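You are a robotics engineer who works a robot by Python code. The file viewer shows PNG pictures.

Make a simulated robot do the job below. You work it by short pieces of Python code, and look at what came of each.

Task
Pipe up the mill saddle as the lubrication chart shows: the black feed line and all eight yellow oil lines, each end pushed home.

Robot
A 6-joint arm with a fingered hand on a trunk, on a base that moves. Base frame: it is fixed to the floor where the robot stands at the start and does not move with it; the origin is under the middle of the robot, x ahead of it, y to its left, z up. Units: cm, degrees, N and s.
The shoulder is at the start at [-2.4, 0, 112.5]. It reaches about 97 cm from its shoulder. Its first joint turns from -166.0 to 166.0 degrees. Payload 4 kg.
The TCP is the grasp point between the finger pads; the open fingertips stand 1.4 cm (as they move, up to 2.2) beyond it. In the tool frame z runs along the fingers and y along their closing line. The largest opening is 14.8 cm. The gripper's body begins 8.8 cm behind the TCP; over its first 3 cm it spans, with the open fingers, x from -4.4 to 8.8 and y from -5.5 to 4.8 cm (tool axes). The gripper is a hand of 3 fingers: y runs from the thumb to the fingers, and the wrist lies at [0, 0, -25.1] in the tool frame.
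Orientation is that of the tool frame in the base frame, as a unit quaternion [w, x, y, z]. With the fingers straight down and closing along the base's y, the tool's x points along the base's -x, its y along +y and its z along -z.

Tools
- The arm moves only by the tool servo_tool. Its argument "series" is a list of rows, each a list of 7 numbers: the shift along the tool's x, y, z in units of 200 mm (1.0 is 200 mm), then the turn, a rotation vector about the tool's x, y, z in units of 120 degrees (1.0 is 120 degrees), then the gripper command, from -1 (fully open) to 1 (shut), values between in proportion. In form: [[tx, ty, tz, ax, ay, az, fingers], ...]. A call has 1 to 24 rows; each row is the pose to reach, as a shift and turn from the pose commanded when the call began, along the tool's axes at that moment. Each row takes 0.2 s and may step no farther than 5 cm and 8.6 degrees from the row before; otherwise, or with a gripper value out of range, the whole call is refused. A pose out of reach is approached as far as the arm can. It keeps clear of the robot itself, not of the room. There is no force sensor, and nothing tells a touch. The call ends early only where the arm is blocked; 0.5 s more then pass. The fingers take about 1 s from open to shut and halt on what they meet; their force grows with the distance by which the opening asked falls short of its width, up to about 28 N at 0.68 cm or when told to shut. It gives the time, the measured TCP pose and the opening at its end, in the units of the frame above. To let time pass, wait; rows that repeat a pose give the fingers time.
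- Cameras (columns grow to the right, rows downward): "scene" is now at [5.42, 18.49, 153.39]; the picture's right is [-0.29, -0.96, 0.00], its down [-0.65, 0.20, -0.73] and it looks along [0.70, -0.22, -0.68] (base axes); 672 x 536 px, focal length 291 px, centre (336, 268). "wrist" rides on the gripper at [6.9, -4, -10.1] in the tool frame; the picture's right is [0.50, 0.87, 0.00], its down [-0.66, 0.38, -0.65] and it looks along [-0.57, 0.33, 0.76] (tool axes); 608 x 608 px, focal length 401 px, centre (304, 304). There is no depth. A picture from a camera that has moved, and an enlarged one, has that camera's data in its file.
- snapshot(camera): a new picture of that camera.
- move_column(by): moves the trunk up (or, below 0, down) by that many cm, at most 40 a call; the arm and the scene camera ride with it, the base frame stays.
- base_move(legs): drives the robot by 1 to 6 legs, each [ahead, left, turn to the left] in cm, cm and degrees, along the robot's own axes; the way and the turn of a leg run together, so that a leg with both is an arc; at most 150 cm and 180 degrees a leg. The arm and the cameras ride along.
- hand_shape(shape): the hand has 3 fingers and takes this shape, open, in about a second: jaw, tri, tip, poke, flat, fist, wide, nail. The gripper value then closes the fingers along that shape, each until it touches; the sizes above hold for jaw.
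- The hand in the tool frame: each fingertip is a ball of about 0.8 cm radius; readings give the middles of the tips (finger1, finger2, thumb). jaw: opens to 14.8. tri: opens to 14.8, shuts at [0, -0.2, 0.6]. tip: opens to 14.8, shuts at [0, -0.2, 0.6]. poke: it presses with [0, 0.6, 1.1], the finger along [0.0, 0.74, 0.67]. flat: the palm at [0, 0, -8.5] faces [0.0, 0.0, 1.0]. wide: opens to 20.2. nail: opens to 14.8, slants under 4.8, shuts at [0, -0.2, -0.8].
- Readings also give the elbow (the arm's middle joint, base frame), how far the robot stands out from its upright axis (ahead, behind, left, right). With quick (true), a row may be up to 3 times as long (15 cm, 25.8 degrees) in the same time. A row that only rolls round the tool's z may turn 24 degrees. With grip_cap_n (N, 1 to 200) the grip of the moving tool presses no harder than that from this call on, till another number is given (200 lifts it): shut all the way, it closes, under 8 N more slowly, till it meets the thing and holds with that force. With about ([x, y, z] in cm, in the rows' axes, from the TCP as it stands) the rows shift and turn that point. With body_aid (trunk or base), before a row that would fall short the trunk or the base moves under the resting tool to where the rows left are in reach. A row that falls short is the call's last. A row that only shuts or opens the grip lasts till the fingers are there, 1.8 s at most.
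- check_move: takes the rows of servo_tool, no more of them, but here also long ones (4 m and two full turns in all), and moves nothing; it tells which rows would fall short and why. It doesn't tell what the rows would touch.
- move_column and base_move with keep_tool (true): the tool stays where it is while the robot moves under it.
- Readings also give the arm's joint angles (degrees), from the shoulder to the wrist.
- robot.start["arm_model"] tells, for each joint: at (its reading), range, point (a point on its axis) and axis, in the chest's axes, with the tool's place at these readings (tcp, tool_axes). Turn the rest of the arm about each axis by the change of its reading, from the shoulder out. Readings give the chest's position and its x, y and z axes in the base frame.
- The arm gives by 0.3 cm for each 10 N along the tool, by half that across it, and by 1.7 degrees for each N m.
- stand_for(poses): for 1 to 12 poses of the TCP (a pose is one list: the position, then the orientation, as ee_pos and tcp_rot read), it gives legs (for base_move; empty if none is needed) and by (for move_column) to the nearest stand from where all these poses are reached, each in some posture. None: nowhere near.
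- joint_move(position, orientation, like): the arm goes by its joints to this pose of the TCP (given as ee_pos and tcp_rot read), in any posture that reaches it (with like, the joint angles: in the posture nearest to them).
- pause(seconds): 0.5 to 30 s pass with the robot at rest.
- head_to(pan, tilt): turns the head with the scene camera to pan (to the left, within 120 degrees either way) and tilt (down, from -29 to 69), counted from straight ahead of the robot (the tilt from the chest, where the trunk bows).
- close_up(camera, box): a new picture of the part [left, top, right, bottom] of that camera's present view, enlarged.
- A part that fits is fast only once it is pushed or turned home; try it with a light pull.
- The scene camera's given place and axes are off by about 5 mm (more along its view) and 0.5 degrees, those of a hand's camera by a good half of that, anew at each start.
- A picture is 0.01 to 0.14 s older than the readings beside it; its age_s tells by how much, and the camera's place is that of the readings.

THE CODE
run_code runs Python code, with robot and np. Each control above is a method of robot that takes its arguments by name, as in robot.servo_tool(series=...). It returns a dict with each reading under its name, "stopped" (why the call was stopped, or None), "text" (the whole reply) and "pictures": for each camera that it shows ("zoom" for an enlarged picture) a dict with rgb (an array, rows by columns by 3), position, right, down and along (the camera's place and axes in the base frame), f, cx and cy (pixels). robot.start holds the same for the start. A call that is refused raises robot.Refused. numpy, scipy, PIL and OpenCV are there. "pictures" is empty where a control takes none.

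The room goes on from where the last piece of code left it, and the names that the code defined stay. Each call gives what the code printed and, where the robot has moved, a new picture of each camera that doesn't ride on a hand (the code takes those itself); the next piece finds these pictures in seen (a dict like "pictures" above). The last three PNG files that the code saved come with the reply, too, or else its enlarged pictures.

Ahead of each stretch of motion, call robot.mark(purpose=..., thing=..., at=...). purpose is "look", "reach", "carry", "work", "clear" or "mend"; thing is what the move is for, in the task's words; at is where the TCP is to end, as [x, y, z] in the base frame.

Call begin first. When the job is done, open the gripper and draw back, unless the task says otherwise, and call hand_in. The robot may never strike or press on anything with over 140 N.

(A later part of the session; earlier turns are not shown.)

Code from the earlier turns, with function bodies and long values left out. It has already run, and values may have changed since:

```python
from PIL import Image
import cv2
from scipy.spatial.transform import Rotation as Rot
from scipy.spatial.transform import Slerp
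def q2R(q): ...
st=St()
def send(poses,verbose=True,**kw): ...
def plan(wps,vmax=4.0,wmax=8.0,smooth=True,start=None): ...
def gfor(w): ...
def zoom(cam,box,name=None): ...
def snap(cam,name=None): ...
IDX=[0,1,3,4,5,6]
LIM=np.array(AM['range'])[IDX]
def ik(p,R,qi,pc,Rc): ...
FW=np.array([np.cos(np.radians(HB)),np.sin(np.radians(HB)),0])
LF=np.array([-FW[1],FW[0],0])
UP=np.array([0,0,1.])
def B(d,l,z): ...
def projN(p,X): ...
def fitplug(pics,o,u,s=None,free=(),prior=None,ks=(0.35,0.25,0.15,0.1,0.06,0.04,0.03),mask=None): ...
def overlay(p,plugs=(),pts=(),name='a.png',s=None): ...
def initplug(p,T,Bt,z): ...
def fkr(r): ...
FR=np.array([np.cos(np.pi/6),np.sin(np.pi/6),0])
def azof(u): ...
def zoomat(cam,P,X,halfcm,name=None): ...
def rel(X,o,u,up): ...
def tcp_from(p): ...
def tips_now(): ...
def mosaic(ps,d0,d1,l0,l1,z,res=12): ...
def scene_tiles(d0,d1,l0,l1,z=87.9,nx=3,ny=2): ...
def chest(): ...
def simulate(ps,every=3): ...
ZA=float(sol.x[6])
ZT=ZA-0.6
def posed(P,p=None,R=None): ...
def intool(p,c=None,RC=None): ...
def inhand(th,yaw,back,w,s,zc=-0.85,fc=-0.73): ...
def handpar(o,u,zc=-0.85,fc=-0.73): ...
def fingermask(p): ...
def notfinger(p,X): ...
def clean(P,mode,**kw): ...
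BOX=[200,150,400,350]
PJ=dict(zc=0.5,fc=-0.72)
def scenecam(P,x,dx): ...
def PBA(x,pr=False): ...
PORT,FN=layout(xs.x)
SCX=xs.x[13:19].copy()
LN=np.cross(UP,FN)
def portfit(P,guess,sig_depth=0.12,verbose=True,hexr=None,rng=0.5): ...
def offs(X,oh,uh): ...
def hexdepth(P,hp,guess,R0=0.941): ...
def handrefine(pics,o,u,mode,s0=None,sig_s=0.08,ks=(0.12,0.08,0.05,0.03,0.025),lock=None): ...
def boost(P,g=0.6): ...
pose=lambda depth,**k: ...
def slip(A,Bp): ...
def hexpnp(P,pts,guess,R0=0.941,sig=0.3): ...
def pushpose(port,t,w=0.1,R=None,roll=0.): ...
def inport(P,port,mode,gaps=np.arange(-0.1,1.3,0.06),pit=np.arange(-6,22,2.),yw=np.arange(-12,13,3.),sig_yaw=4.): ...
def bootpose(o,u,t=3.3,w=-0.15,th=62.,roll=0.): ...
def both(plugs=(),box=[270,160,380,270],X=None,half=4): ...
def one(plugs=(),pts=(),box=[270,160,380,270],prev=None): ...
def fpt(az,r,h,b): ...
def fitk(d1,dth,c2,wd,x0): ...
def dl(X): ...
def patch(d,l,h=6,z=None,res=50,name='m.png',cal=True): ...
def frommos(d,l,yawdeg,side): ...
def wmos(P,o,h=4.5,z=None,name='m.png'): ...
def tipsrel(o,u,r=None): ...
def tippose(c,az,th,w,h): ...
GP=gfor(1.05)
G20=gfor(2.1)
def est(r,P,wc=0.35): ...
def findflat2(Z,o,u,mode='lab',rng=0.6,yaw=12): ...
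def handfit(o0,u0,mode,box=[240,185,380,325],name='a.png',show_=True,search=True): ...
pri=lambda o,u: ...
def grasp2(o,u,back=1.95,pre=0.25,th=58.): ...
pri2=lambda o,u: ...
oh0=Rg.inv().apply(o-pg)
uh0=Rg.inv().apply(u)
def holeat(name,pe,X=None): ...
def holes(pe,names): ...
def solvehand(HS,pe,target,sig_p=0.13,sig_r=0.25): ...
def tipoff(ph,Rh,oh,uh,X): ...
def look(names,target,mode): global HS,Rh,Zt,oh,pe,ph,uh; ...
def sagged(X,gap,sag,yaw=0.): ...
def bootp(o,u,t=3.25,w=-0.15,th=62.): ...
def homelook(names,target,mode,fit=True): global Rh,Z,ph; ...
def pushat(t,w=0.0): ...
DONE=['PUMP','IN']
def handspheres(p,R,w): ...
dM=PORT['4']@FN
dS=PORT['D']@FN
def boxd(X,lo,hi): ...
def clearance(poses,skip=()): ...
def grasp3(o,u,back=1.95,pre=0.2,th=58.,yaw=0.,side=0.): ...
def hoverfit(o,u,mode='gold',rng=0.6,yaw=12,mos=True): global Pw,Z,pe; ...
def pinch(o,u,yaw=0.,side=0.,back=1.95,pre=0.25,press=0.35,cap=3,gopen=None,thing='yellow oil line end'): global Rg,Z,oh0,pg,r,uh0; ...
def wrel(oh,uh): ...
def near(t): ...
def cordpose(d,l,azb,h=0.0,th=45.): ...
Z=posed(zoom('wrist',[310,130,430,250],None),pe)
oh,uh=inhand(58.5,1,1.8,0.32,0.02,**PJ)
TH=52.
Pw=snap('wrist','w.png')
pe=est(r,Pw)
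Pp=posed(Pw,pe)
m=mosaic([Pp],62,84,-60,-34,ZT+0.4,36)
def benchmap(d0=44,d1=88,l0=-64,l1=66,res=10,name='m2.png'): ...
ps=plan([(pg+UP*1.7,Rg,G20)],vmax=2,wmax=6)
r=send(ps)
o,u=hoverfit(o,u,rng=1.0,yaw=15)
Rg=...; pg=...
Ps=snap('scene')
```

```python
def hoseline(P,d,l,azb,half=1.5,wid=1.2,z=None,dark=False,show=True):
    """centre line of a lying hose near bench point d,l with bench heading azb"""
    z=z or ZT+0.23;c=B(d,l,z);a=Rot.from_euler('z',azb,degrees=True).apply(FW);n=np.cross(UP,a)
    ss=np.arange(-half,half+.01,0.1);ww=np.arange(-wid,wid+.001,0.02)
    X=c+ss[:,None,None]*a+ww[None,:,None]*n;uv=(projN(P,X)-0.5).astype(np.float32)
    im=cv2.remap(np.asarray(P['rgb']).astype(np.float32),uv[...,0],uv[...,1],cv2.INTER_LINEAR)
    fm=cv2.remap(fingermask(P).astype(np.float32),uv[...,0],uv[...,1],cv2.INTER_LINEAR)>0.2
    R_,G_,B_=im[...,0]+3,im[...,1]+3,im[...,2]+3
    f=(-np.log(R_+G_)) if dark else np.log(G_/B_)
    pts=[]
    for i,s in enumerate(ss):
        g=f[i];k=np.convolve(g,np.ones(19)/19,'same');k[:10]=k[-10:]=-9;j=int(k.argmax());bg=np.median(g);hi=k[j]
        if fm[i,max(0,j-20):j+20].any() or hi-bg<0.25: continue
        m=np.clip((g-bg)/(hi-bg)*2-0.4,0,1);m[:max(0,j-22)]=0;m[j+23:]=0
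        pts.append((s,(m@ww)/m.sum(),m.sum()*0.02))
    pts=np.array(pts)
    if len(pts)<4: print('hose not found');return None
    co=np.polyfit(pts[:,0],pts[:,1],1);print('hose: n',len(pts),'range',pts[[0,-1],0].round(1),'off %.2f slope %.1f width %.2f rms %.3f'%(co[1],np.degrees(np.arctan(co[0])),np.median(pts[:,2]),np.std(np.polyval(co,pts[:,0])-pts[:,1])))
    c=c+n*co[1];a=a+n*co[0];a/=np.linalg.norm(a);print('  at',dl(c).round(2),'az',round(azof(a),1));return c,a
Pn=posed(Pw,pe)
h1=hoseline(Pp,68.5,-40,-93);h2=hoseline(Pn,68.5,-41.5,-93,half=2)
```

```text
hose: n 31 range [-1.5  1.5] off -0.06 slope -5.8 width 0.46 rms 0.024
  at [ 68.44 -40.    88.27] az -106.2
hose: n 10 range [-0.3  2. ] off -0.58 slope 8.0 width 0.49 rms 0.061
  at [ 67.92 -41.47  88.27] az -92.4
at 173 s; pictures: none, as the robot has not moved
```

```python
def estR(r,P): return Rot.concatenate([st.R,q2R(r['tcp_rot']),tcp_from(P)[1],fkr(r)[1]]).mean()
Z0=zoom('wrist',[290,250,430,390],None);Re=estR(r,Z0);print((Re*st.R.inv()).as_rotvec(degrees=True))
Zh=posed(Z0,pe,Re)
Ps=snap('scene');Zs=scenecam(zoomat('scene',Ps,B(69,-44,ZT),7,'s.png'),SCX,0)
for z in(0.23,0.45):
    print('z',z)
    hoseline(Pp,68.4,-41.5,-93,z=ZT+z,half=1.2);hoseline(Zh,68.3,-41.5,-93,z=ZT+z,half=1.2)
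o7,u7=findflat2(Zh,B(68.3,-47.4,ZA),-LF,'gold',0.6,9);print(dl(o7),azof(u7),dl(o7-u7*3.5));overlay(Zh,[(o7,u7)],name='a.png')
o7,u7=findflat2(Zs,B(68.3,-47.4,ZA),-LF,'gold',0.6,9);print('scene',dl(o7),azof(u7),dl(o7-u7*3.5))
```

```text
[ 0.14 -0.02  0.36]
z 0.23
hose: n 25 range [-1.2  1.2] off -0.14 slope -1.2 width 0.45 rms 0.012
  at [ 68.26 -41.49  88.27] az -101.6
hose: n 13 range [-1.1  0.6] off -0.38 slope 26.1 width 0.44 rms 0.049
  at [ 67.92 -41.48  88.27] az -74.3
z 0.45
hose: n 25 range [-1.2  1.2] off 0.05 slope -1.2 width 0.45 rms 0.011
  at [ 68.45 -41.5   88.49] az -101.6
hose: n 13 range [-1.1  0.6] off -0.12 slope 30.2 width 0.45 rms 0.078
  at [ 68.18 -41.49  88.49] az -70.2
good [72, 71, 71, 43, 40, 37, 23, 12, 5] score 0.231
[ 68.54 -47.41  88.64] -96.41383877519206 [ 68.48 -43.91  88.65]
good [66, 64, 40, 26, 23, 20, 13, 11, 9] score 0.507
scene [ 68.76 -47.34  88.64] -96.46087093954567 [ 68.71 -43.84  88.66]
at 173 s; pictures: s.png, a.png
```

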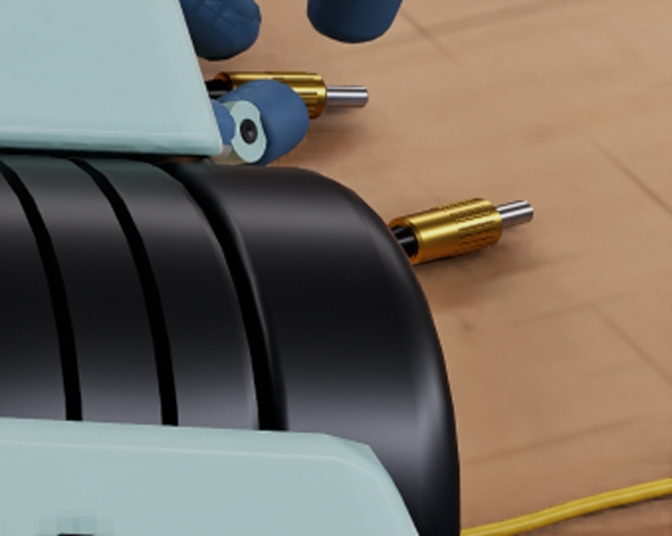

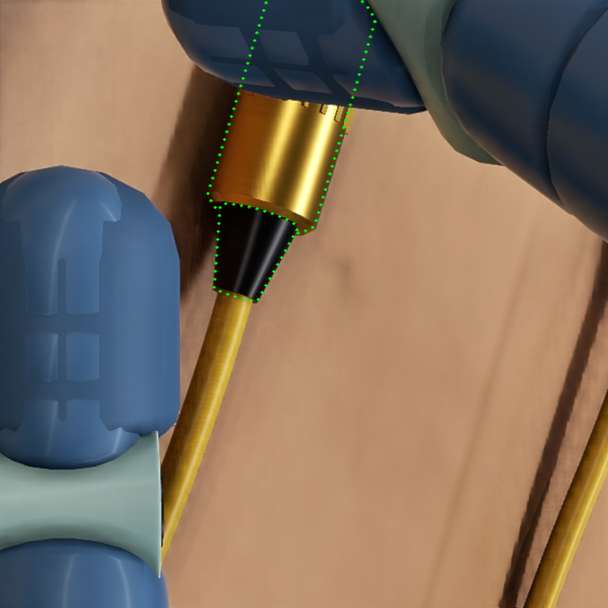

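```python
def pickpress(o,u,c,yaw=0.,th=50.,back=1.95,turn=0.,side=0.,thing='yellow oil line end',go=True,lift=0.95,cap=2):
    """pinch, hop onto the hose point c, press"""
    global r,pg,Rg,pc_,Rc_,oh0,uh0,psq
    d=(pe-st.p)*0.7;gopen=st.g
    pg,Rg=grasp3(o,u,back=back,pre=0.12,yaw=yaw,side=side,th=th);pg=pg-d
    Rc_=Rot.from_euler('z',turn,degrees=True)*Rg;cc=np.array([c[0],c[1],ZT+0.8-0.22]);pc_=cc-Rc_.apply(-0.72*FR+[0,0,0.55])-d
    D=pc_-pg;n=max(2,int(np.ceil(max(np.linalg.norm(D)/2.8,abs(turn)/8))));sl=Slerp([0,1],Rot.concatenate([Rg,Rc_]))
    psq=[(pg+UP*0.45,Rg,gopen),(pg,Rg,gopen),(pg,Rg,GP),(pg+UP*0.55,Rg,GP)]
    fs=np.sin(np.linspace(0,1,n+1)[1:]*np.pi/2)**1.3
    psq+=[(pg+D*f+UP*lift,sl(f),GP) for f in fs]+[(pc_+UP*0.5,Rc_,GP),(pc_,Rc_,GP)]
    clearance(psq);simulate(psq,0)
    oh0,uh0=inhand(th,0,back,-0.15,0,**PJ)
    if go:
        robot.mark(purpose='reach',thing=thing,at=pg.tolist())
        r=send(psq,grip_cap_n=cap)
c,a=hoseline(Pp,68.5,-39.3,-96,z=ZT+0.35,half=1.2)
pickpress(o,u,c,yaw=4,th=49,go=False)
```

```text
hose: n 25 range [-1.2  1.2] off 0.14 slope -4.5 width 0.48 rms 0.014
  at [ 68.64 -39.31  88.39] az -107.9
clear {'saddle': (1.08, 2, 84)}
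rows 9 max joint step 20.9
at 173 s; pictures: none, as the robot has not moved
```

```python
c=c-FW*0.05
pickpress(o,u,c,yaw=4,th=49,thing='yellow oil line for 4-G, right end')
oh,uh,Zt=handfit(oh0,uh0,'gold');wrel(oh,uh);Pw=snap('wrist','w.png')
```

```text
clear {'saddle': (1.08, 2, 84)}
rows 9 max joint step 20.9
Traceback (most recent call last):
  File "code164", line 2, in <module>
    pickpress(o,u,c,yaw=4,th=49,thing='yellow oil line for 4-G, right end')
    ~~~~~~~~~^^^^^^^^^^^^^^^^^^^^^^^^^^^^^^^^^^^^^^^^^^^^^^^^^^^^^^^^^^^^^^
  File "code163", line 15, in pickpress
    r=send(psq,grip_cap_n=cap)
  File "code4", line 25, in send
    r=robot.servo_tool(series=rows_of(ch),**kw)
Refused: row 1 steps farther than a row can; nothing moved
at 173 s; pictures: scene
```

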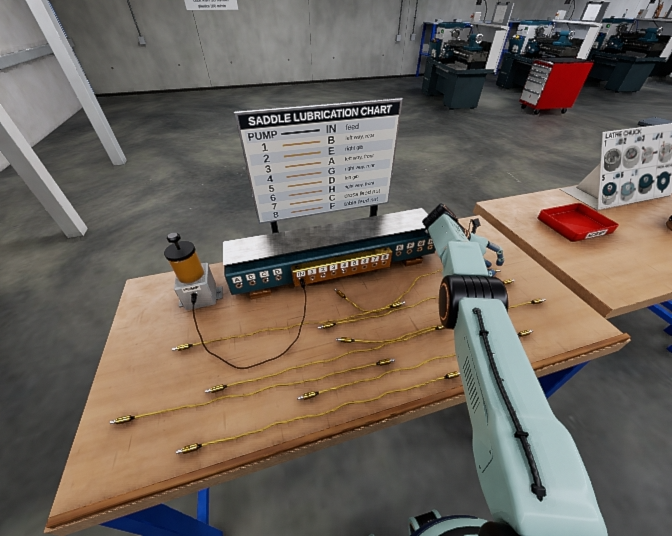

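```python
r=send(plan([(pg+UP*1.0,Rg,G20)],vmax=1,wmax=4))
o,u=hoverfit(o,u,rng=0.4,yaw=6)
```

```text
t 174.1 pos [68.01, -53.64, 90.43] w 2.09 tips [[1.57, 0.93, 0.59], [-1.59, 0.95, 0.59], [0.07, -1.91, 0.62]] j [25.6, 68.2, 0.0, 40.6, 128.7, -64.1, -17.3] stop None
  err [-0.13  0.17 -0.19] [-0.03 -0.19  0.25]
est-cmd [-0.09  0.11 -0.03]
good [59, 58, 51, 48, 43, 39, 26, 26, 20] score 0.268
[ 73.9  -46.4   88.64] -114.5 moved [[-0.02  0.1  -0.  ]]
at 174 s; pictures: scene, a.png
```

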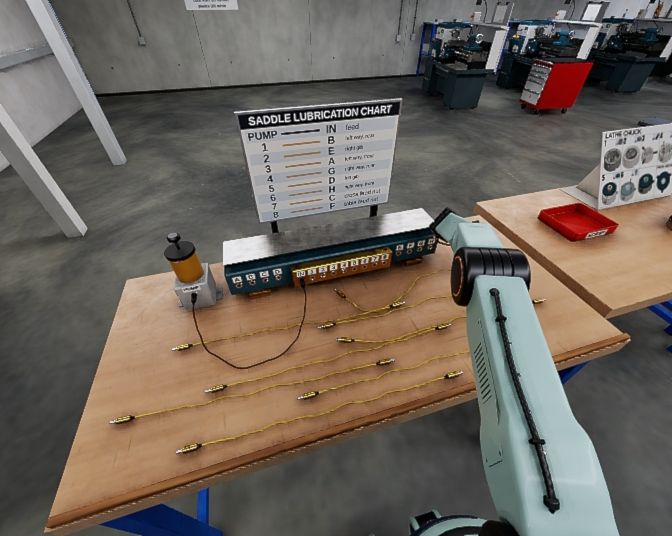

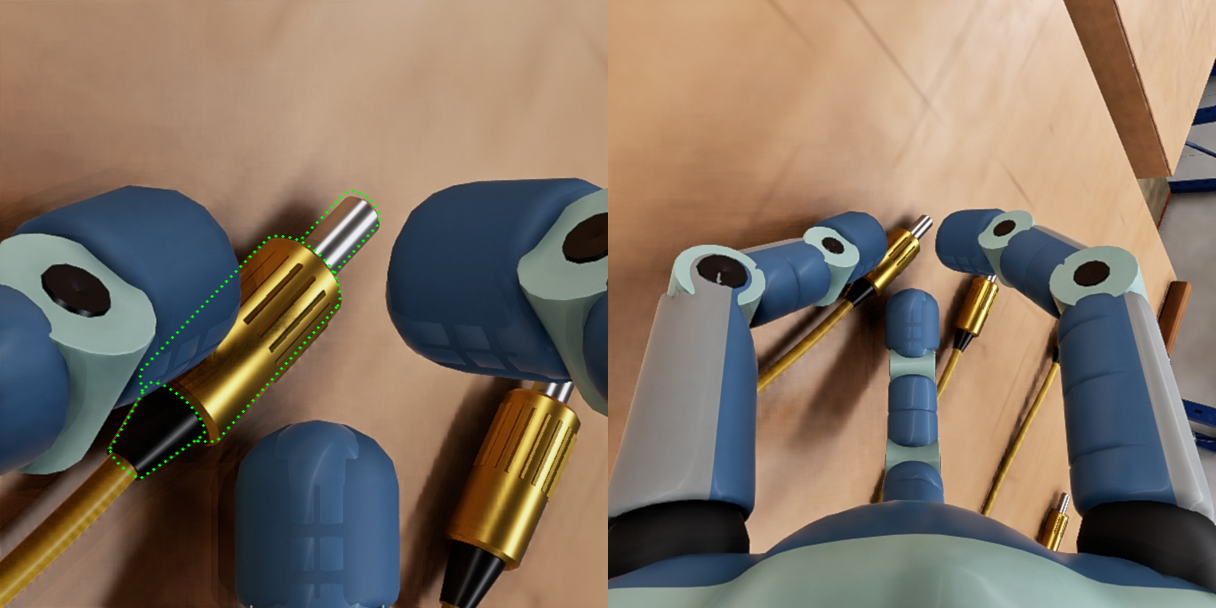

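```python
def freez(Z,o,u,mode='gold'):
    pri=lambda o,u:np.array([u[2]/0.005])
    res=[]
    for dz in(-0.3,-0.15,0,0.15):
        ray_=(o-Z['position']);o0=o+ray_/ray_[2]*dz
        o1,u1,_,inf=fitplug([clean(Z,mode)],o0,u,prior=pri,ks=(0.06,0.04,0.03,0.02),mask=notfinger);res.append((inf['good'],o1,u1));print(dz,dl(o1).round(2),round(azof(u1),1),inf['good'])
    return max(res,key=lambda x:x[0])[1:]
o1,u1=freez(Z,o,u);a=overlay(Z,[(o1,u1)],name=None)
o2,u2=freez(Z,o,u,'lab');b=overlay(Z,[(o2,u2)],name=None);Image.fromarray(np.hstack([a,b])).save('a.png')
```

```text
-0.3 [ 73.75 -46.47  88.45] -114.2 64
-0.15 [ 73.75 -46.47  88.45] -114.2 64
0 [ 73.75 -46.47  88.45] -114.2 63
0.15 [ 73.76 -46.47  88.46] -114.2 64
-0.3 [ 73.81 -46.4   88.56] -115.4 96
-0.15 [ 73.81 -46.4   88.57] -115.4 97
0 [ 73.81 -46.4   88.56] -115.4 96
0.15 [ 73.95 -46.31  88.74] -116.0 92
at 174 s; pictures: a.png
```

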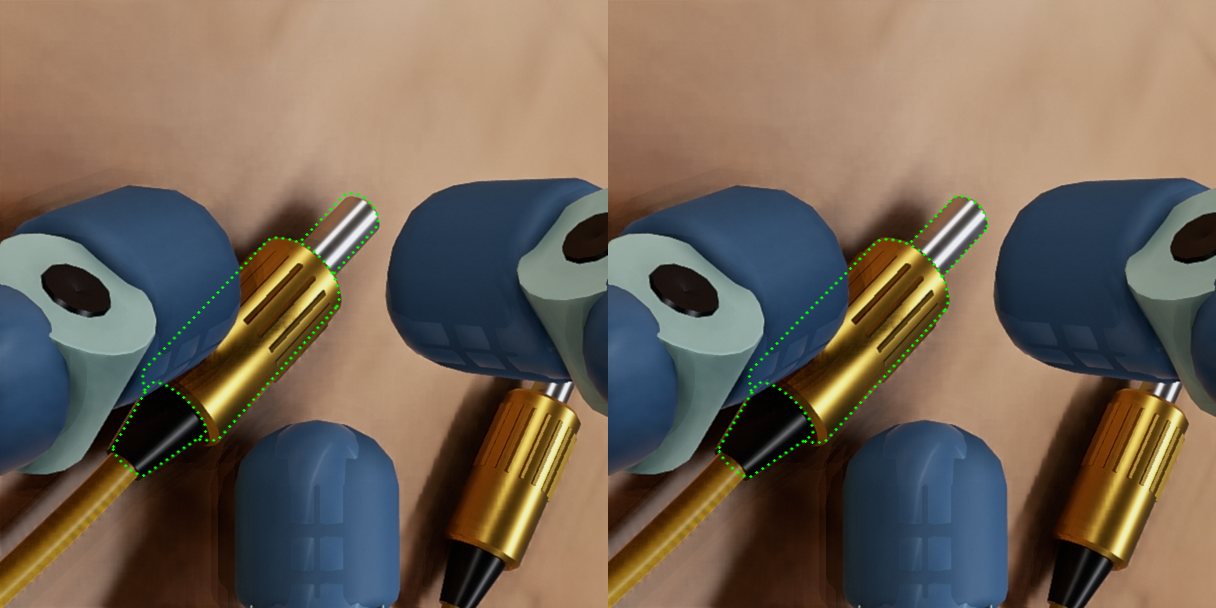

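```python
o,u=o2.copy(),u2;pe=pe+UP*0.09
pickpress(o,u,c-FW*0.04,yaw=4,th=49,thing='yellow oil line for 4-G, right end')
oh,uh,Zt=handfit(oh0,uh0,'gold');wrel(oh,uh);Pw=snap('wrist','w.png')
```

```text
clear {'saddle': (1.03, 1, 84)}
rows 9 max joint step 16.4
t 176.6 pos [62.68, -47.59, 89.78] w 1.03 tips [[1.11, 0.62, 0.57], [-1.1, 0.71, 0.53], [0.03, -1.21, 0.52]] j [23.4, 54.4, 0.0, 72.1, 120.4, -55.5, 1.0] stop None
  err [-0.28  0.36  0.29] [-0.29 -0.29  0.48]
s0 0.32 th,yaw,back,w,s [52.19 -8.99  2.03  0.09  0.32] {'good': 32, 'spigot': 19, 'of': 33} [32, 30, 28, 28, 21, 6]
tips rel plug [[-0.75, 0.11, 1.55], [-2.08, -1.1, 0.22], [-1.85, 1.1, 0.05]]
at 177 s; pictures: scene, a.png, w.png
```

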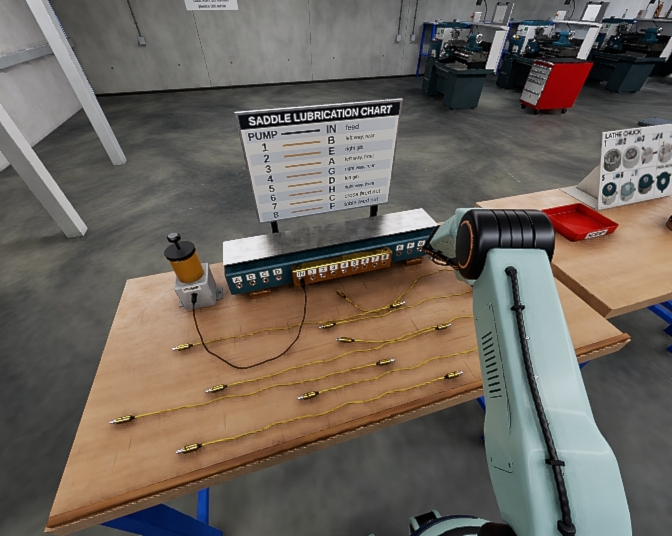

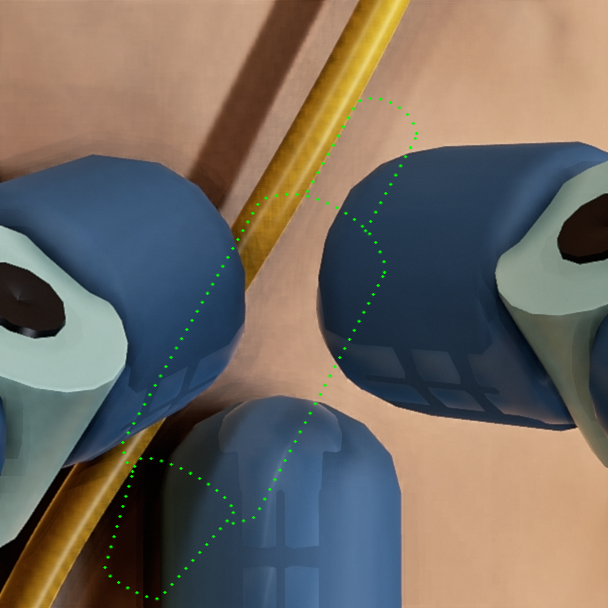

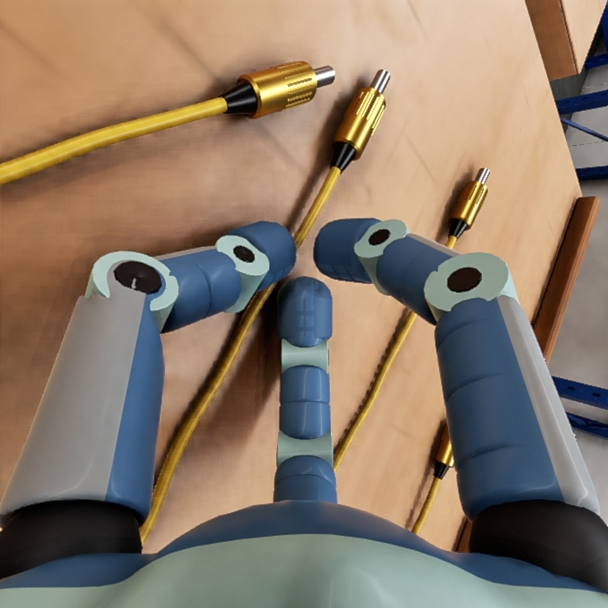

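```python
ims=[]
for n in ['Z9','Z9t','ZB_','ZB3','ZB5','Z10']:
    P_=globals()[n];Q_=intool(P_);res=[]
    for th in ((50,54,58,62) if n!='Z10' else (22,27,32)):
        for w_ in(0.0,0.15,0.3):
            for bk in(1.8,2.05):
                oo,uu=inhand(th,0,bk,w_,0,**(PJ if n!='Z10' else dict(zc=-0.85,fc=-0.73)))
                try: o1,u1,inf=handrefine([Q_],oo,uu,'black',s0=0.,sig_s=0.05,ks=(0.1,0.06,0.04,0.03));res.append((inf['good'],o1,u1))
                except Exception as e: pass
    g,o1,u1=max(res,key=lambda x:x[0]);print(n,round(P_['f']),g,np.round(handpar(o1,u1,**(PJ if n!='Z10' else dict(zc=-0.85,fc=-0.73))),2))
    ims.append(cv2.resize(overlay(Q_,[(o1,u1)],name=None),(500,500)))
Image.fromarray(np.vstack([np.hstack(ims[:3]),np.hstack(ims[3:])])).save('a.png')
```

```text
Z9 1220 70 [59.23  2.79  2.06  0.17 -0.  ]
Z9t 1220 70 [59.23  2.79  2.06  0.17 -0.  ]
ZB_ 2440 32 [59.54  1.54  1.94  0.12  0.01]
ZB3 2440 32 [60.02  1.71  1.94  0.12  0.01]
ZB5 2440 33 [53.17 -1.41  1.96  0.2   0.01]
Z10 1061 23 [41.8  15.15  1.63 -0.05 -0.23]
at 177 s; pictures: a.png
```

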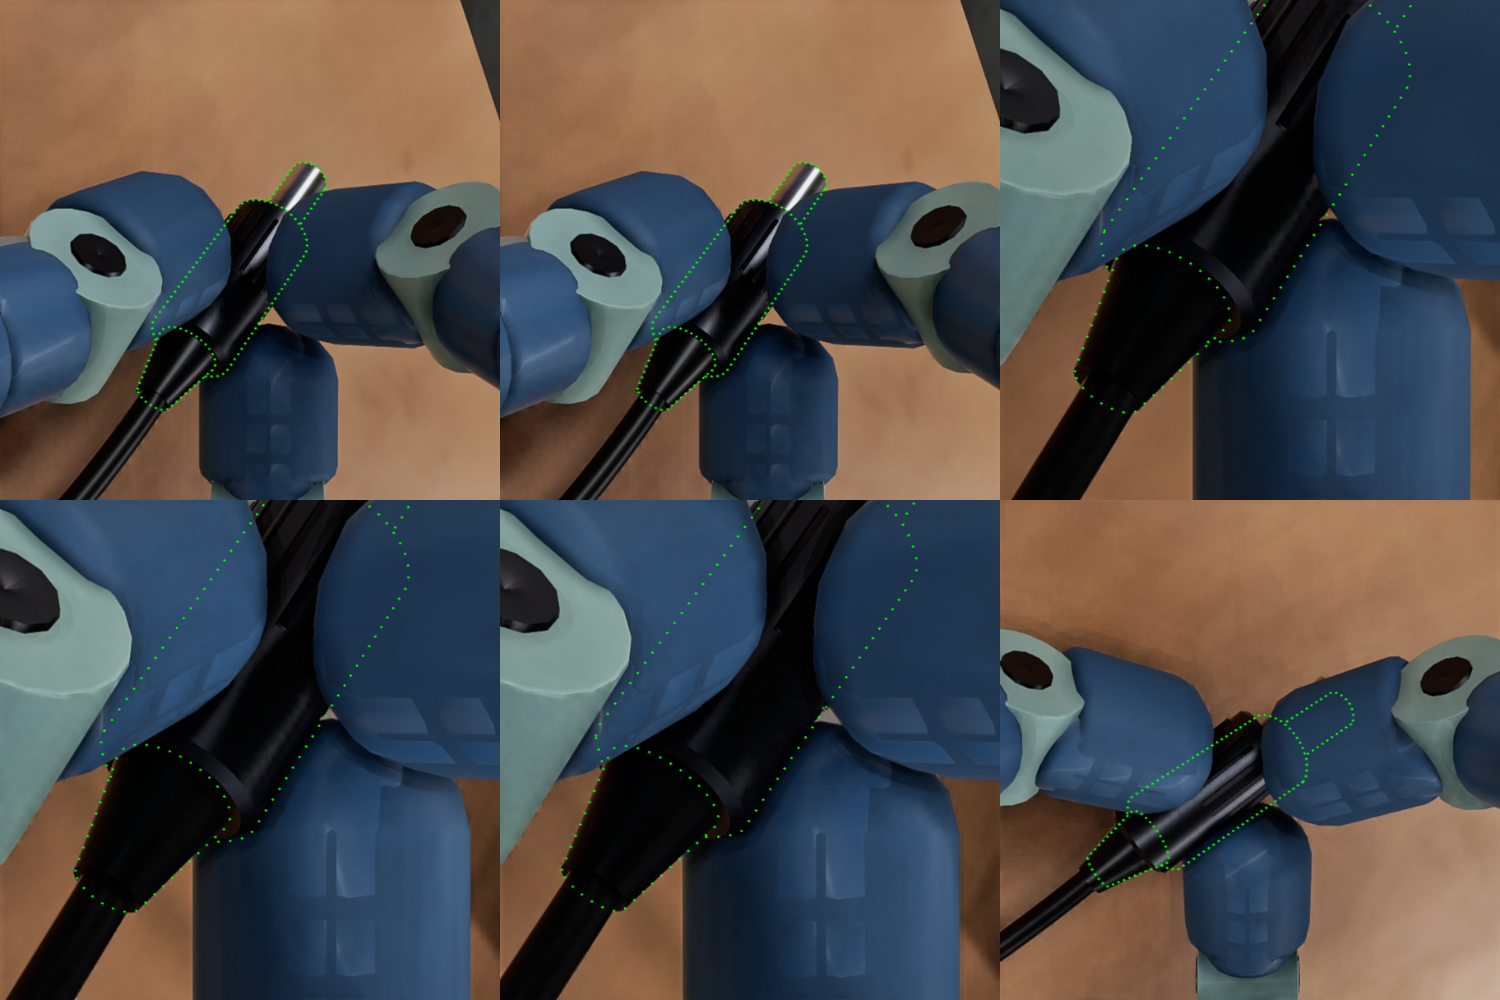

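```python
pe=est(r,Pw,0.0);Pp=posed(Pw,pe,estR(r,Pw))
Za=posed(zoom('wrist',[210,10,400,200],None),pe,estR(r,Pw))
o,u=initplug(Pp,(333,74),(224,104),ZA-0.05);o,u=findflat2(Za,o,u,'lab',0.3,6);print(dl(o),azof(u))
o7,u7=initplug(Pp,(384,72),(337,170),ZA-0.05);o7,u7=findflat2(Za,o7,u7,'lab',0.3,6);print(dl(o7),azof(u7))
overlay(Za,[(o,u),(o7,u7)],name='a.png')
m=mosaic([Pp],58,82,-54,-28,ZT+0.3,36);Image.fromarray(np.asarray(m).astype(np.uint8)).save('m.png');benchmap()
```

```text
len 4.933297325303117
good [96, 95, 95, 83, 62, 53, 48, 35, 29] score 0.359
[ 71.31 -45.34  88.65] -129.52049230336914
len 4.843650200986459
good [132, 130, 89, 87, 81, 50, 47, 40, 23] score 0.562
[ 68.45 -47.43  88.65] -97.03361523225368
at 177 s; pictures: a.png, m.png, m2.png
```

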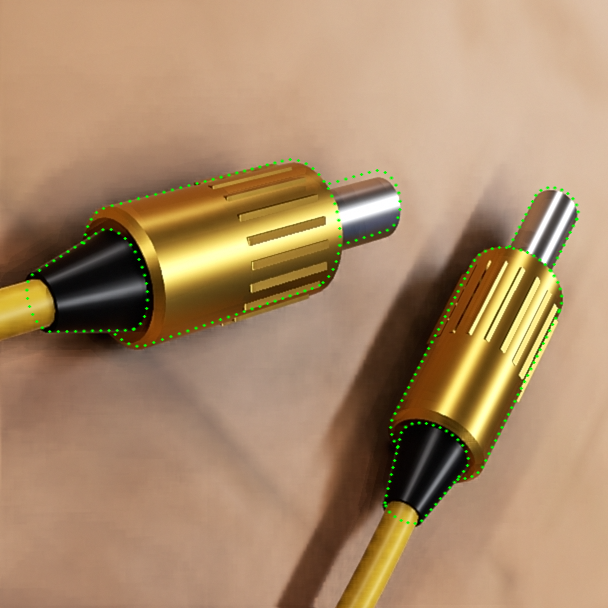

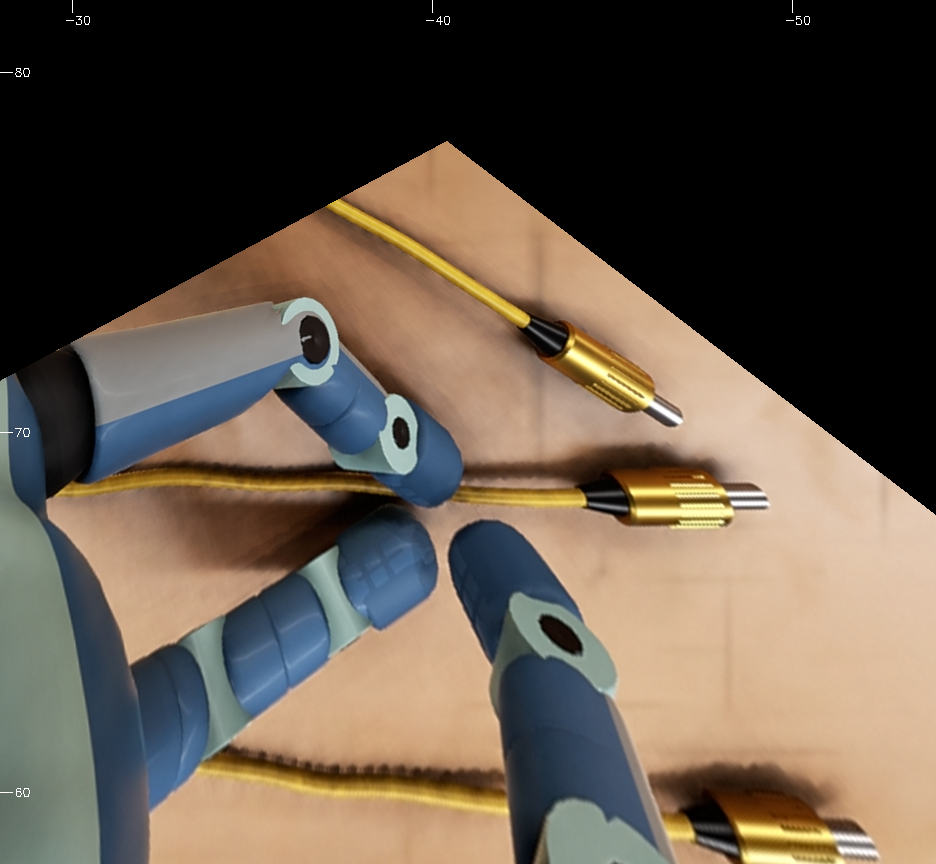

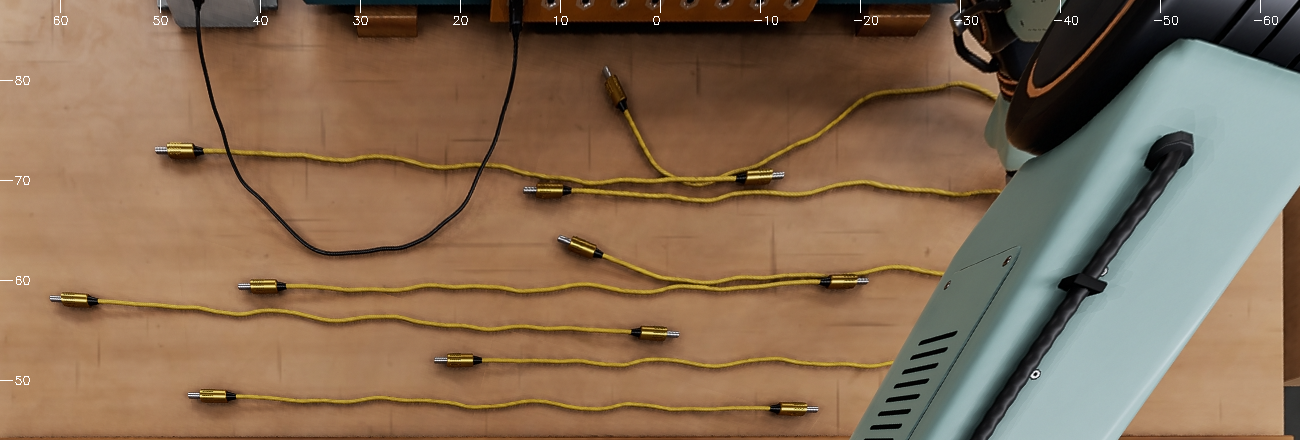

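```python
def clearance(poses,skip=()):
    best={}
    for k,(p,R,g) in enumerate(poses):
        X,rad=handspheres(p,R,(1-g)*7.4);Y=X@np.c_[FN,LN,UP]
        ds={'manifold':boxd(Y,np.array([dM,PORT['8']@LN-2.2,92.2]),np.array([dS,PORT['IN']@LN+2.2,97.3]))-rad,
            'saddle':boxd(Y,np.array([dS,PORT['H']@LN-3.5,88]),np.array([dS+15,PORT['A']@LN+3.5,98.3]))-rad,
            'table':boxd(Y,np.array([dS+2,PORT['H']@LN-3.5,88]),np.array([dS+15,PORT['A']@LN+3.5,101.5]))-rad,
            'pump':boxd(Y,np.array([PORT['PUMP']@FN,PORT['PUMP']@LN-4.5,88]),np.array([dS+10,PORT['PUMP']@LN+4.5,112]))-rad}
        for n in DONE:
            if n in skip: continue
            c=PORT[n];t=np.clip((c-X)@FN,0,3.2);ds['plug'+n]=np.linalg.norm(X-(c-np.outer(t,FN)),axis=1)-rad-np.where(t<2.7,0.62,0.35)
        for n,dv in ds.items():
            if dv.min()<best.get(n,(3,))[0]: best[n]=(round(float(dv.min()),2),k,int(dv.argmin()))
    print('clear',best);return min([v[0] for v in best.values()]+[3])
def reachok(ps):
    q=np.array(st.r['joint angles'])[IDX];pc,Rc=chest();mx=0;ok=True;el=999
    for k,(p,R,g) in enumerate(ps):
        qn,e=ik(p,R,q,pc,Rc);mx=max(mx,abs(qn-q).max());q=qn;el=min(el,q[2])
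        if (q<LIM[:,0]+3).any() or (q>LIM[:,1]-3).any() or e>0.05: ok=False;print('BAD',k,np.round(q),round(e,2))
    print('rows',len(ps),'max joint step',round(mx,1),'end',np.round(q));return ok
def safe(ps,skip=(),lim=0.3,**kw):
    global r
    assert reachok(ps) and clearance(ps,skip)>lim,'not run'
    r=send(ps,**kw);return r
def hoverfit(o,u,mode='lab',rng=0.6,yaw=12):
    global Z,pe,Pw,Re
    Z0=zoom('wrist',BOX,None);pe=est(r,Z0);Re=estR(r,Z0);Z=posed(Z0,pe,Re);print('est-cmd',(pe-st.p).round(2))
    o2,u2=findflat2(Z,o,u,mode,rng,yaw);print(dl(o2),round(azof(u2),1),'moved',(rel(o2,o,u,UP)).round(2))
    o3,u3,_,inf=fitplug([clean(Z,mode)],o2,u2,prior=lambda a,b:np.array([b[2]/0.02,(a[2]-ZA)/0.08]),ks=(0.04,0.03,0.02),mask=notfinger);print('free z',dl(o3).round(2),'pitch %.1f'%np.degrees(u3[2]),inf['good'])
    a=overlay(Z,[(o3,u3)],name=None);Pw=snap('wrist');Image.fromarray(np.hstack([a,np.asarray(Pw['rgb']).astype(np.uint8)])).save('a.png');return o3,u3
G26=gfor(2.6);YAW=14
pg,Rg=grasp3(o,u,th=57,pre=0.12,yaw=YAW,back=1.8)
mid=Slerp([0,1],Rot.concatenate([st.R,Rg]))
ps=[(st.p+UP*0.9,st.R,GP)]+plan([(st.p+UP*2.6,mid(0.15),G26),(pg+UP*2.4,Rg,G26),(pg+UP*1.2,Rg,G26)],vmax=2.2,wmax=5,start=(st.p+UP*0.9,st.R,G26))
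robot.mark(purpose='mend',thing='yellow oil line for 4-G, right end (grip anew)',at=(pg+UP*1.2).tolist())
safe(ps,grip_cap_n=200)
o,u=hoverfit(o,u,rng=0.4,yaw=6)
```

```text
rows 7 max joint step 8.9 end [ 24.  68.  45. 120. -69.  -7.]
clear {'saddle': (1.95, 6, 84), 'table': (2.01, 6, 84)}
t 178.4 pos [65.77, -52.68, 90.79] w 2.63 tips [[1.76, 1.02, 0.5], [-1.81, 0.98, 0.63], [-0.05, -2.01, 0.62]] j [23.8, 67.6, 0.0, 46.2, 120.4, -68.6, -6.7] stop None
  err [-0.28  0.01 -0.04] [ 0.24 -0.02  0.18]
est-cmd [-0.18  0.04  0.01]
good [97, 97, 61, 55, 46, 44, 31, 30, 24] score 0.308
[ 71.5  -45.24  88.65] -130.3 moved [[-0.19  0.11 -0.  ]]
free z [ 71.61 -45.16  88.76] pitch -1.6 96
at 178 s; pictures: scene, a.png
```

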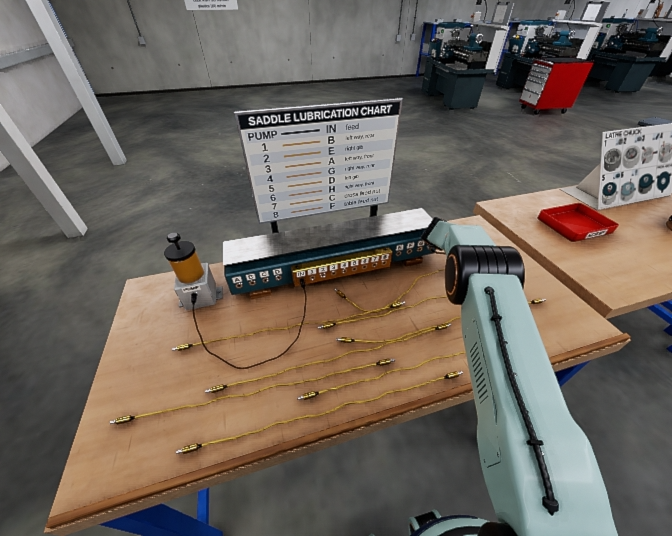

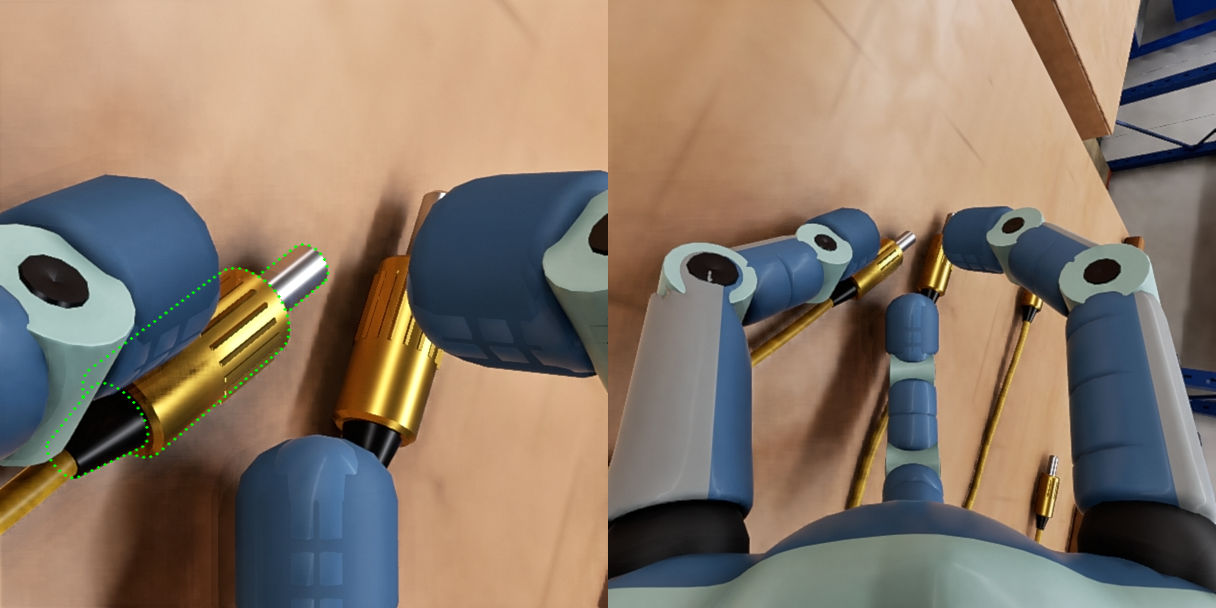

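```python
o7,u7=findflat2(Z,o7,u7,'lab',0.4,6);print(dl(o7),azof(u7))
def pickpress(o,u,c,hs,yaw=0.,th=57.,back=1.95,turn=0.,side=0.,thing='yellow oil line end',go=True,cap=9,wend=-0.38,step=2.2):
    """pinch, hop onto a ridge whose top is hs over the bench at c, press"""
    global r,pg,Rg,pc_,Rc_,oh0,uh0,psq
    d=(pe-st.p)*0.7;gopen=st.g
    pg,Rg=grasp3(o,u,back=back,pre=0.1,yaw=yaw,side=side,th=th);pg=pg-d
    Rc_=Rot.from_euler('z',turn,degrees=True)*Rg;zc=max(hs+0.6+wend,0.62)
    pc_=np.array([c[0],c[1],ZT+zc])-Rc_.apply(-0.72*FR+[0,0,0.55])-d
    D=pc_-pg;D[2]=0;n=max(2,int(np.ceil(max(np.linalg.norm(D)/step,abs(turn)/7))));sl=Slerp([0,1],Rot.concatenate([Rg,Rc_]));lift=hs+0.55
    psq=[(pg+UP*0.3,Rg,gopen),(pg,Rg,gopen),(pg,Rg,GP),(pg+UP*0.55,Rg,GP)]
    if hs>0.8: psq+=[(pg+UP*1.3,Rg,GP)]
    fs=np.sin(np.linspace(0,1,n+1)[1:]*np.pi/2)**1.6
    psq+=[(pg+D*f+UP*lift,sl(f),GP) for f in fs]+[(pg+D+UP*(hs+0.15),Rc_,GP),(pc_,Rc_,GP)]
    oh0,uh0=inhand(th,0,back,-0.15,0,**PJ)
    if go:
        robot.mark(purpose='reach',thing=thing,at=pg.tolist());safe(psq,grip_cap_n=cap)
    else: reachok(psq);clearance(psq)
o=o-np.array([0.03,0,0.05])
pickpress(o,u,o7-u7*1.3,1.2,yaw=14,back=1.8,thing='yellow oil line for 4-G, right end')
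oh,uh,Zt=handfit(oh0,uh0,'gold');wrel(oh,uh);Pw=snap('wrist','w.png')
```

```text
good [72, 71, 70, 69, 42, 40, 32, 31, 17] score 0.384
[ 68.71 -47.35  88.64] -97.17012092722808
rows 10 max joint step 7.7 end [ 27.  65.  53. 119. -66.  -3.]
clear {'saddle': (0.44, 2, 84), 'table': (0.74, 1, 84)}
t 181.1 pos [62.04, -54.3, 90.41] w 1.02 tips [[1.19, 0.74, 0.56], [-1.06, 0.68, 0.63], [-0.01, -1.23, 0.61]] j [26.6, 64.6, 0.0, 53.8, 118.4, -65.2, -2.9] stop None
  err [-0.32  0.18  0.05] [ 0.18 -0.06  0.08]
s0 0.31 th,yaw,back,w,s [64.57  1.92  2.27 -0.27  0.31] {'good': 26, 'spigot': 0, 'of': 31} [26, 26, 23, 23, 13, 13]
tips rel plug [[-1.26, 0.11, 1.49], [-2.06, -1.11, -0.25], [-2.15, 1.12, -0.22]]
at 181 s; pictures: scene, a.png, w.png
```

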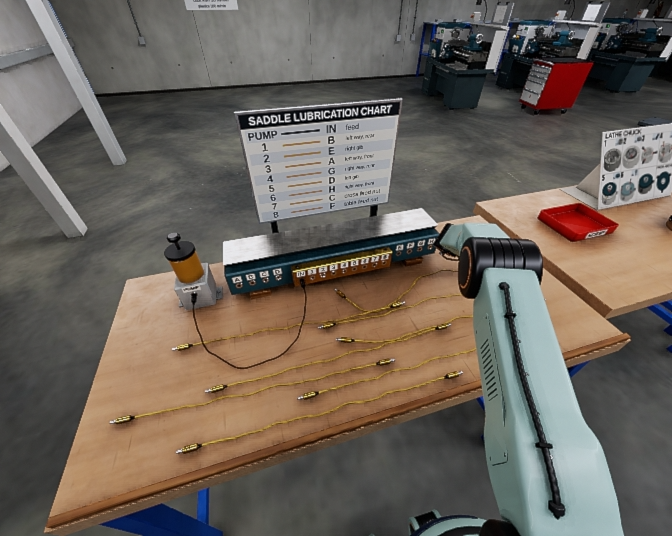

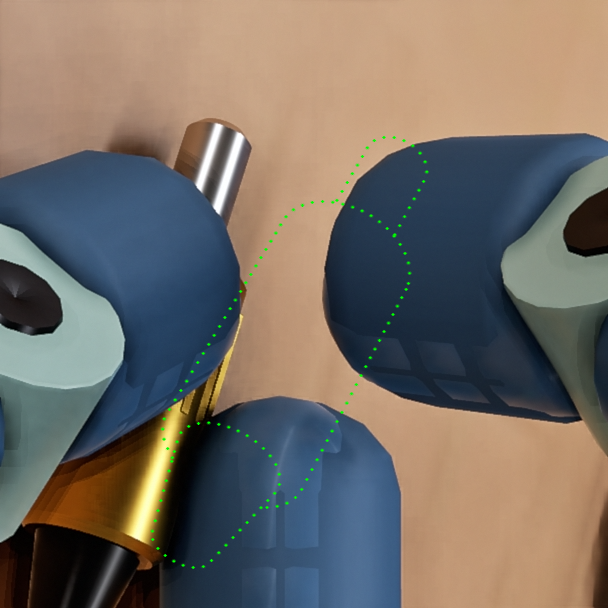

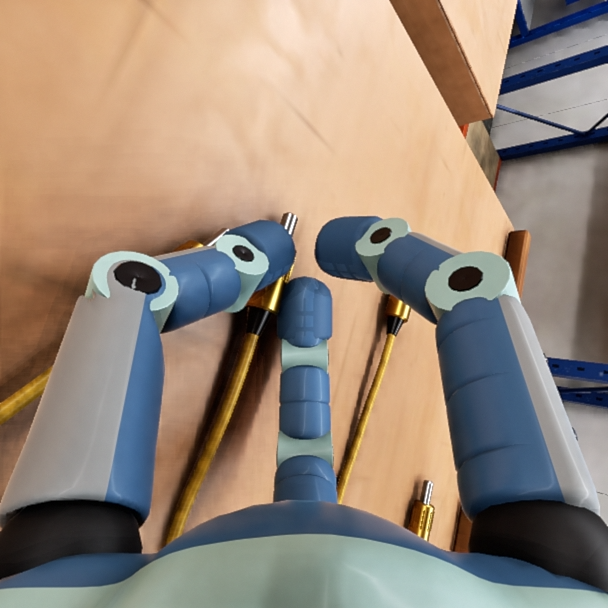

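```python
o9,u9=o.copy(),u.copy()
o,u=o7.copy(),u7.copy()
pg,Rg=grasp3(o,u,th=57,pre=0.12)
mid=Slerp([0,1],Rot.concatenate([st.R,Rg]))
ps=[(st.p+UP*0.6,st.R,G20)]+plan([(pg+UP*1.3,Rg,G20)],vmax=2.2,wmax=7,start=(st.p+UP*0.6,st.R,G20))
robot.mark(purpose='reach',thing='next yellow oil line, right end',at=(pg+UP*1.3).tolist())
safe(ps,grip_cap_n=200)
o,u=hoverfit(o,u,rng=0.5,yaw=8)
Pp=posed(Pw,pe,Re);m=mosaic([Pp],56,80,-56,-32,ZT+0.3,36);Image.fromarray(np.asarray(m).astype(np.uint8)).save('m.png')
```

```text
rows 6 max joint step 8.1 end [ 28.  53.  79.  98. -46.   8.]
clear {}
t 182.9 pos [62.04, -53.68, 90.85] w 2.17 tips [[1.65, 0.94, 0.64], [-1.66, 0.9, 0.63], [0.02, -1.76, 0.57]] j [28.1, 53.1, 0.0, 79.1, 97.6, -45.3, 8.1] stop None
  err [-0.25  0.12 -0.08] [ 0.22 -0.09  0.29]
est-cmd [-0.13  0.03 -0.01]
good [91, 78, 71, 63, 54, 53, 49, 45, 43] score 0.384
[ 68.61 -47.33  88.64] -97.6 moved [[-0.02 -0.11 -0.  ]]
free z [ 68.64 -47.28  88.7 ] pitch -2.1 99
at 183 s; pictures: scene, a.png, m.png
```

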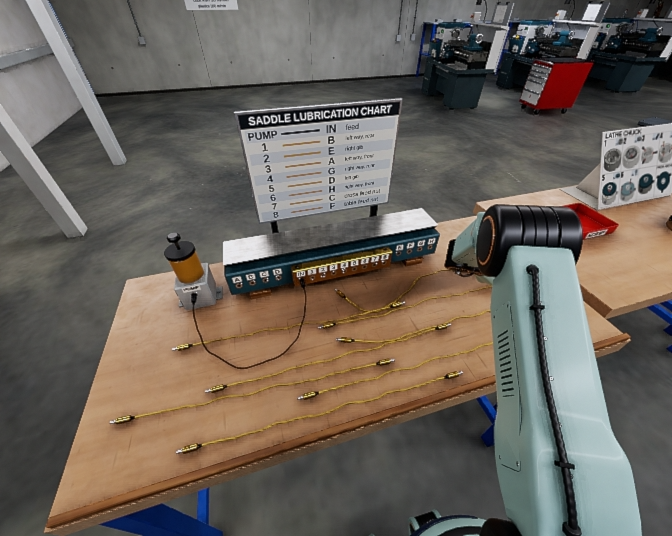

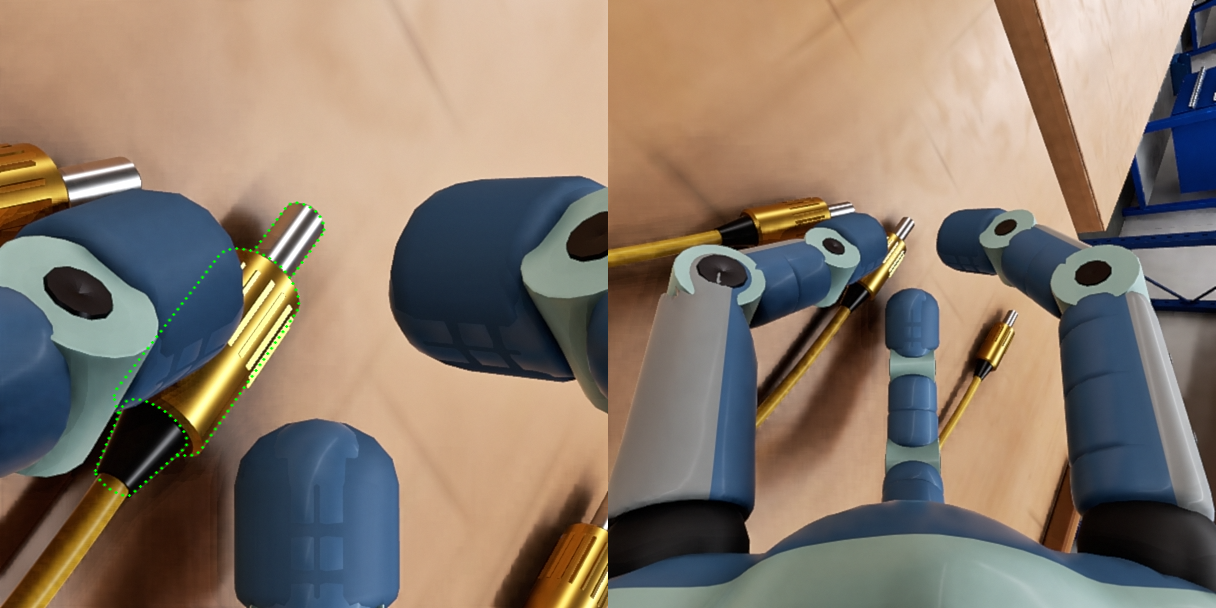

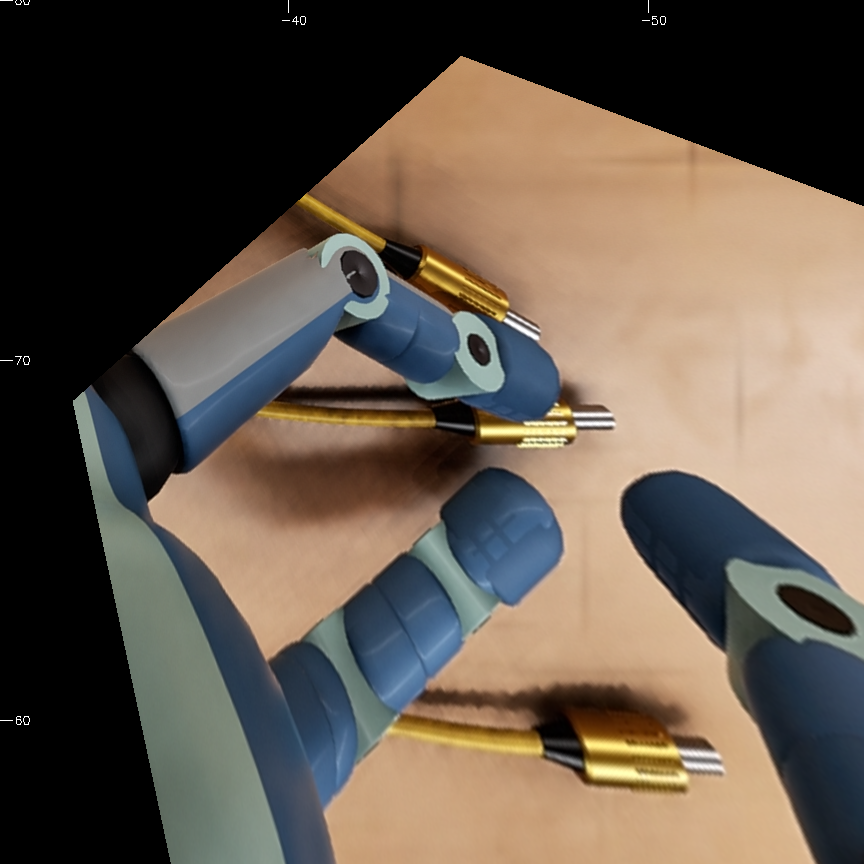

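```python
def pinch(o,u,yaw=0.,side=0.,back=1.95,pre=0.12,cap=4,th=57.,thing='yellow oil line end'):
    global r,pg,Rg,oh0,uh0,Z,pe,Re,Pw
    d=(pe-st.p)*0.7;gopen=st.g
    pg,Rg=grasp3(o,u,back=back,pre=pre,yaw=yaw,side=side,th=th);pg=pg-d
    robot.mark(purpose='reach',thing=thing,at=pg.tolist())
    safe([(pg+UP*0.4,Rg,gopen),(pg,Rg,gopen),(pg,Rg,GP),(pg,Rg,GP),(pg,Rg,GP)],grip_cap_n=cap)
    Z0=zoom('wrist',BOX,None);pe=est(r,Z0,0.0);Re=estR(r,Z0);Z=posed(Z0,pe,Re);t=tips_now()
    print('lag',(pe-st.p).round(2),'tips',np.round(rel(pe+st.R.apply(t),o,u,UP),2).tolist(),'half',round(np.linalg.norm(t[1]-t[2])/2,2),'R1',round(t[0]@FR,2),'swivel',round(t[1]@[0.5,0.866,0],2))
    oh0=Re.inv().apply(o-pe);uh0=Re.inv().apply(u);a=overlay(Z,[(o,u)],name=None);Pw=snap('wrist');Image.fromarray(np.hstack([a,np.asarray(Pw['rgb']).astype(np.uint8)])).save('a.png')
Zb=posed(zoom('wrist',[90,140,270,320],None),pe,Re)
o9,u9=findflat2(Zb,B(71.6,-45.6,ZA),u9,'lab',0.5,6);print(dl(o9),azof(u9))
pinch(o,u,thing='next yellow oil line, right end')
```

```text
good [94, 74, 65, 64, 63, 37, 28, 25, 20] score 0.357
[ 71.47 -45.49  88.65] -127.45790803358591
rows 5 max joint step 2.5 end [ 28.  55.  76.  99. -47.   8.]
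clear {}
t 184.2 pos [62.02, -53.65, 89.63] w 1.64 tips [[0.88, 0.5, 0.36], [-1.21, 0.76, 0.56], [0.0, -1.35, 0.44]] j [27.7, 55.0, 0.0, 77.2, 98.7, -46.5, 8.5] stop None
  err [-0.36  0.1  -0.  ] [ 0.04 -0.06  0.42]
lag [-0.23  0.04  0.08] tips [[-1.17, -0.38, 1.54], [-1.94, -1.62, 0.11], [-2.01, 0.8, 0.01]] half 1.21 R1 0.96 swivel 0.17
at 184 s; pictures: scene, a.png
```

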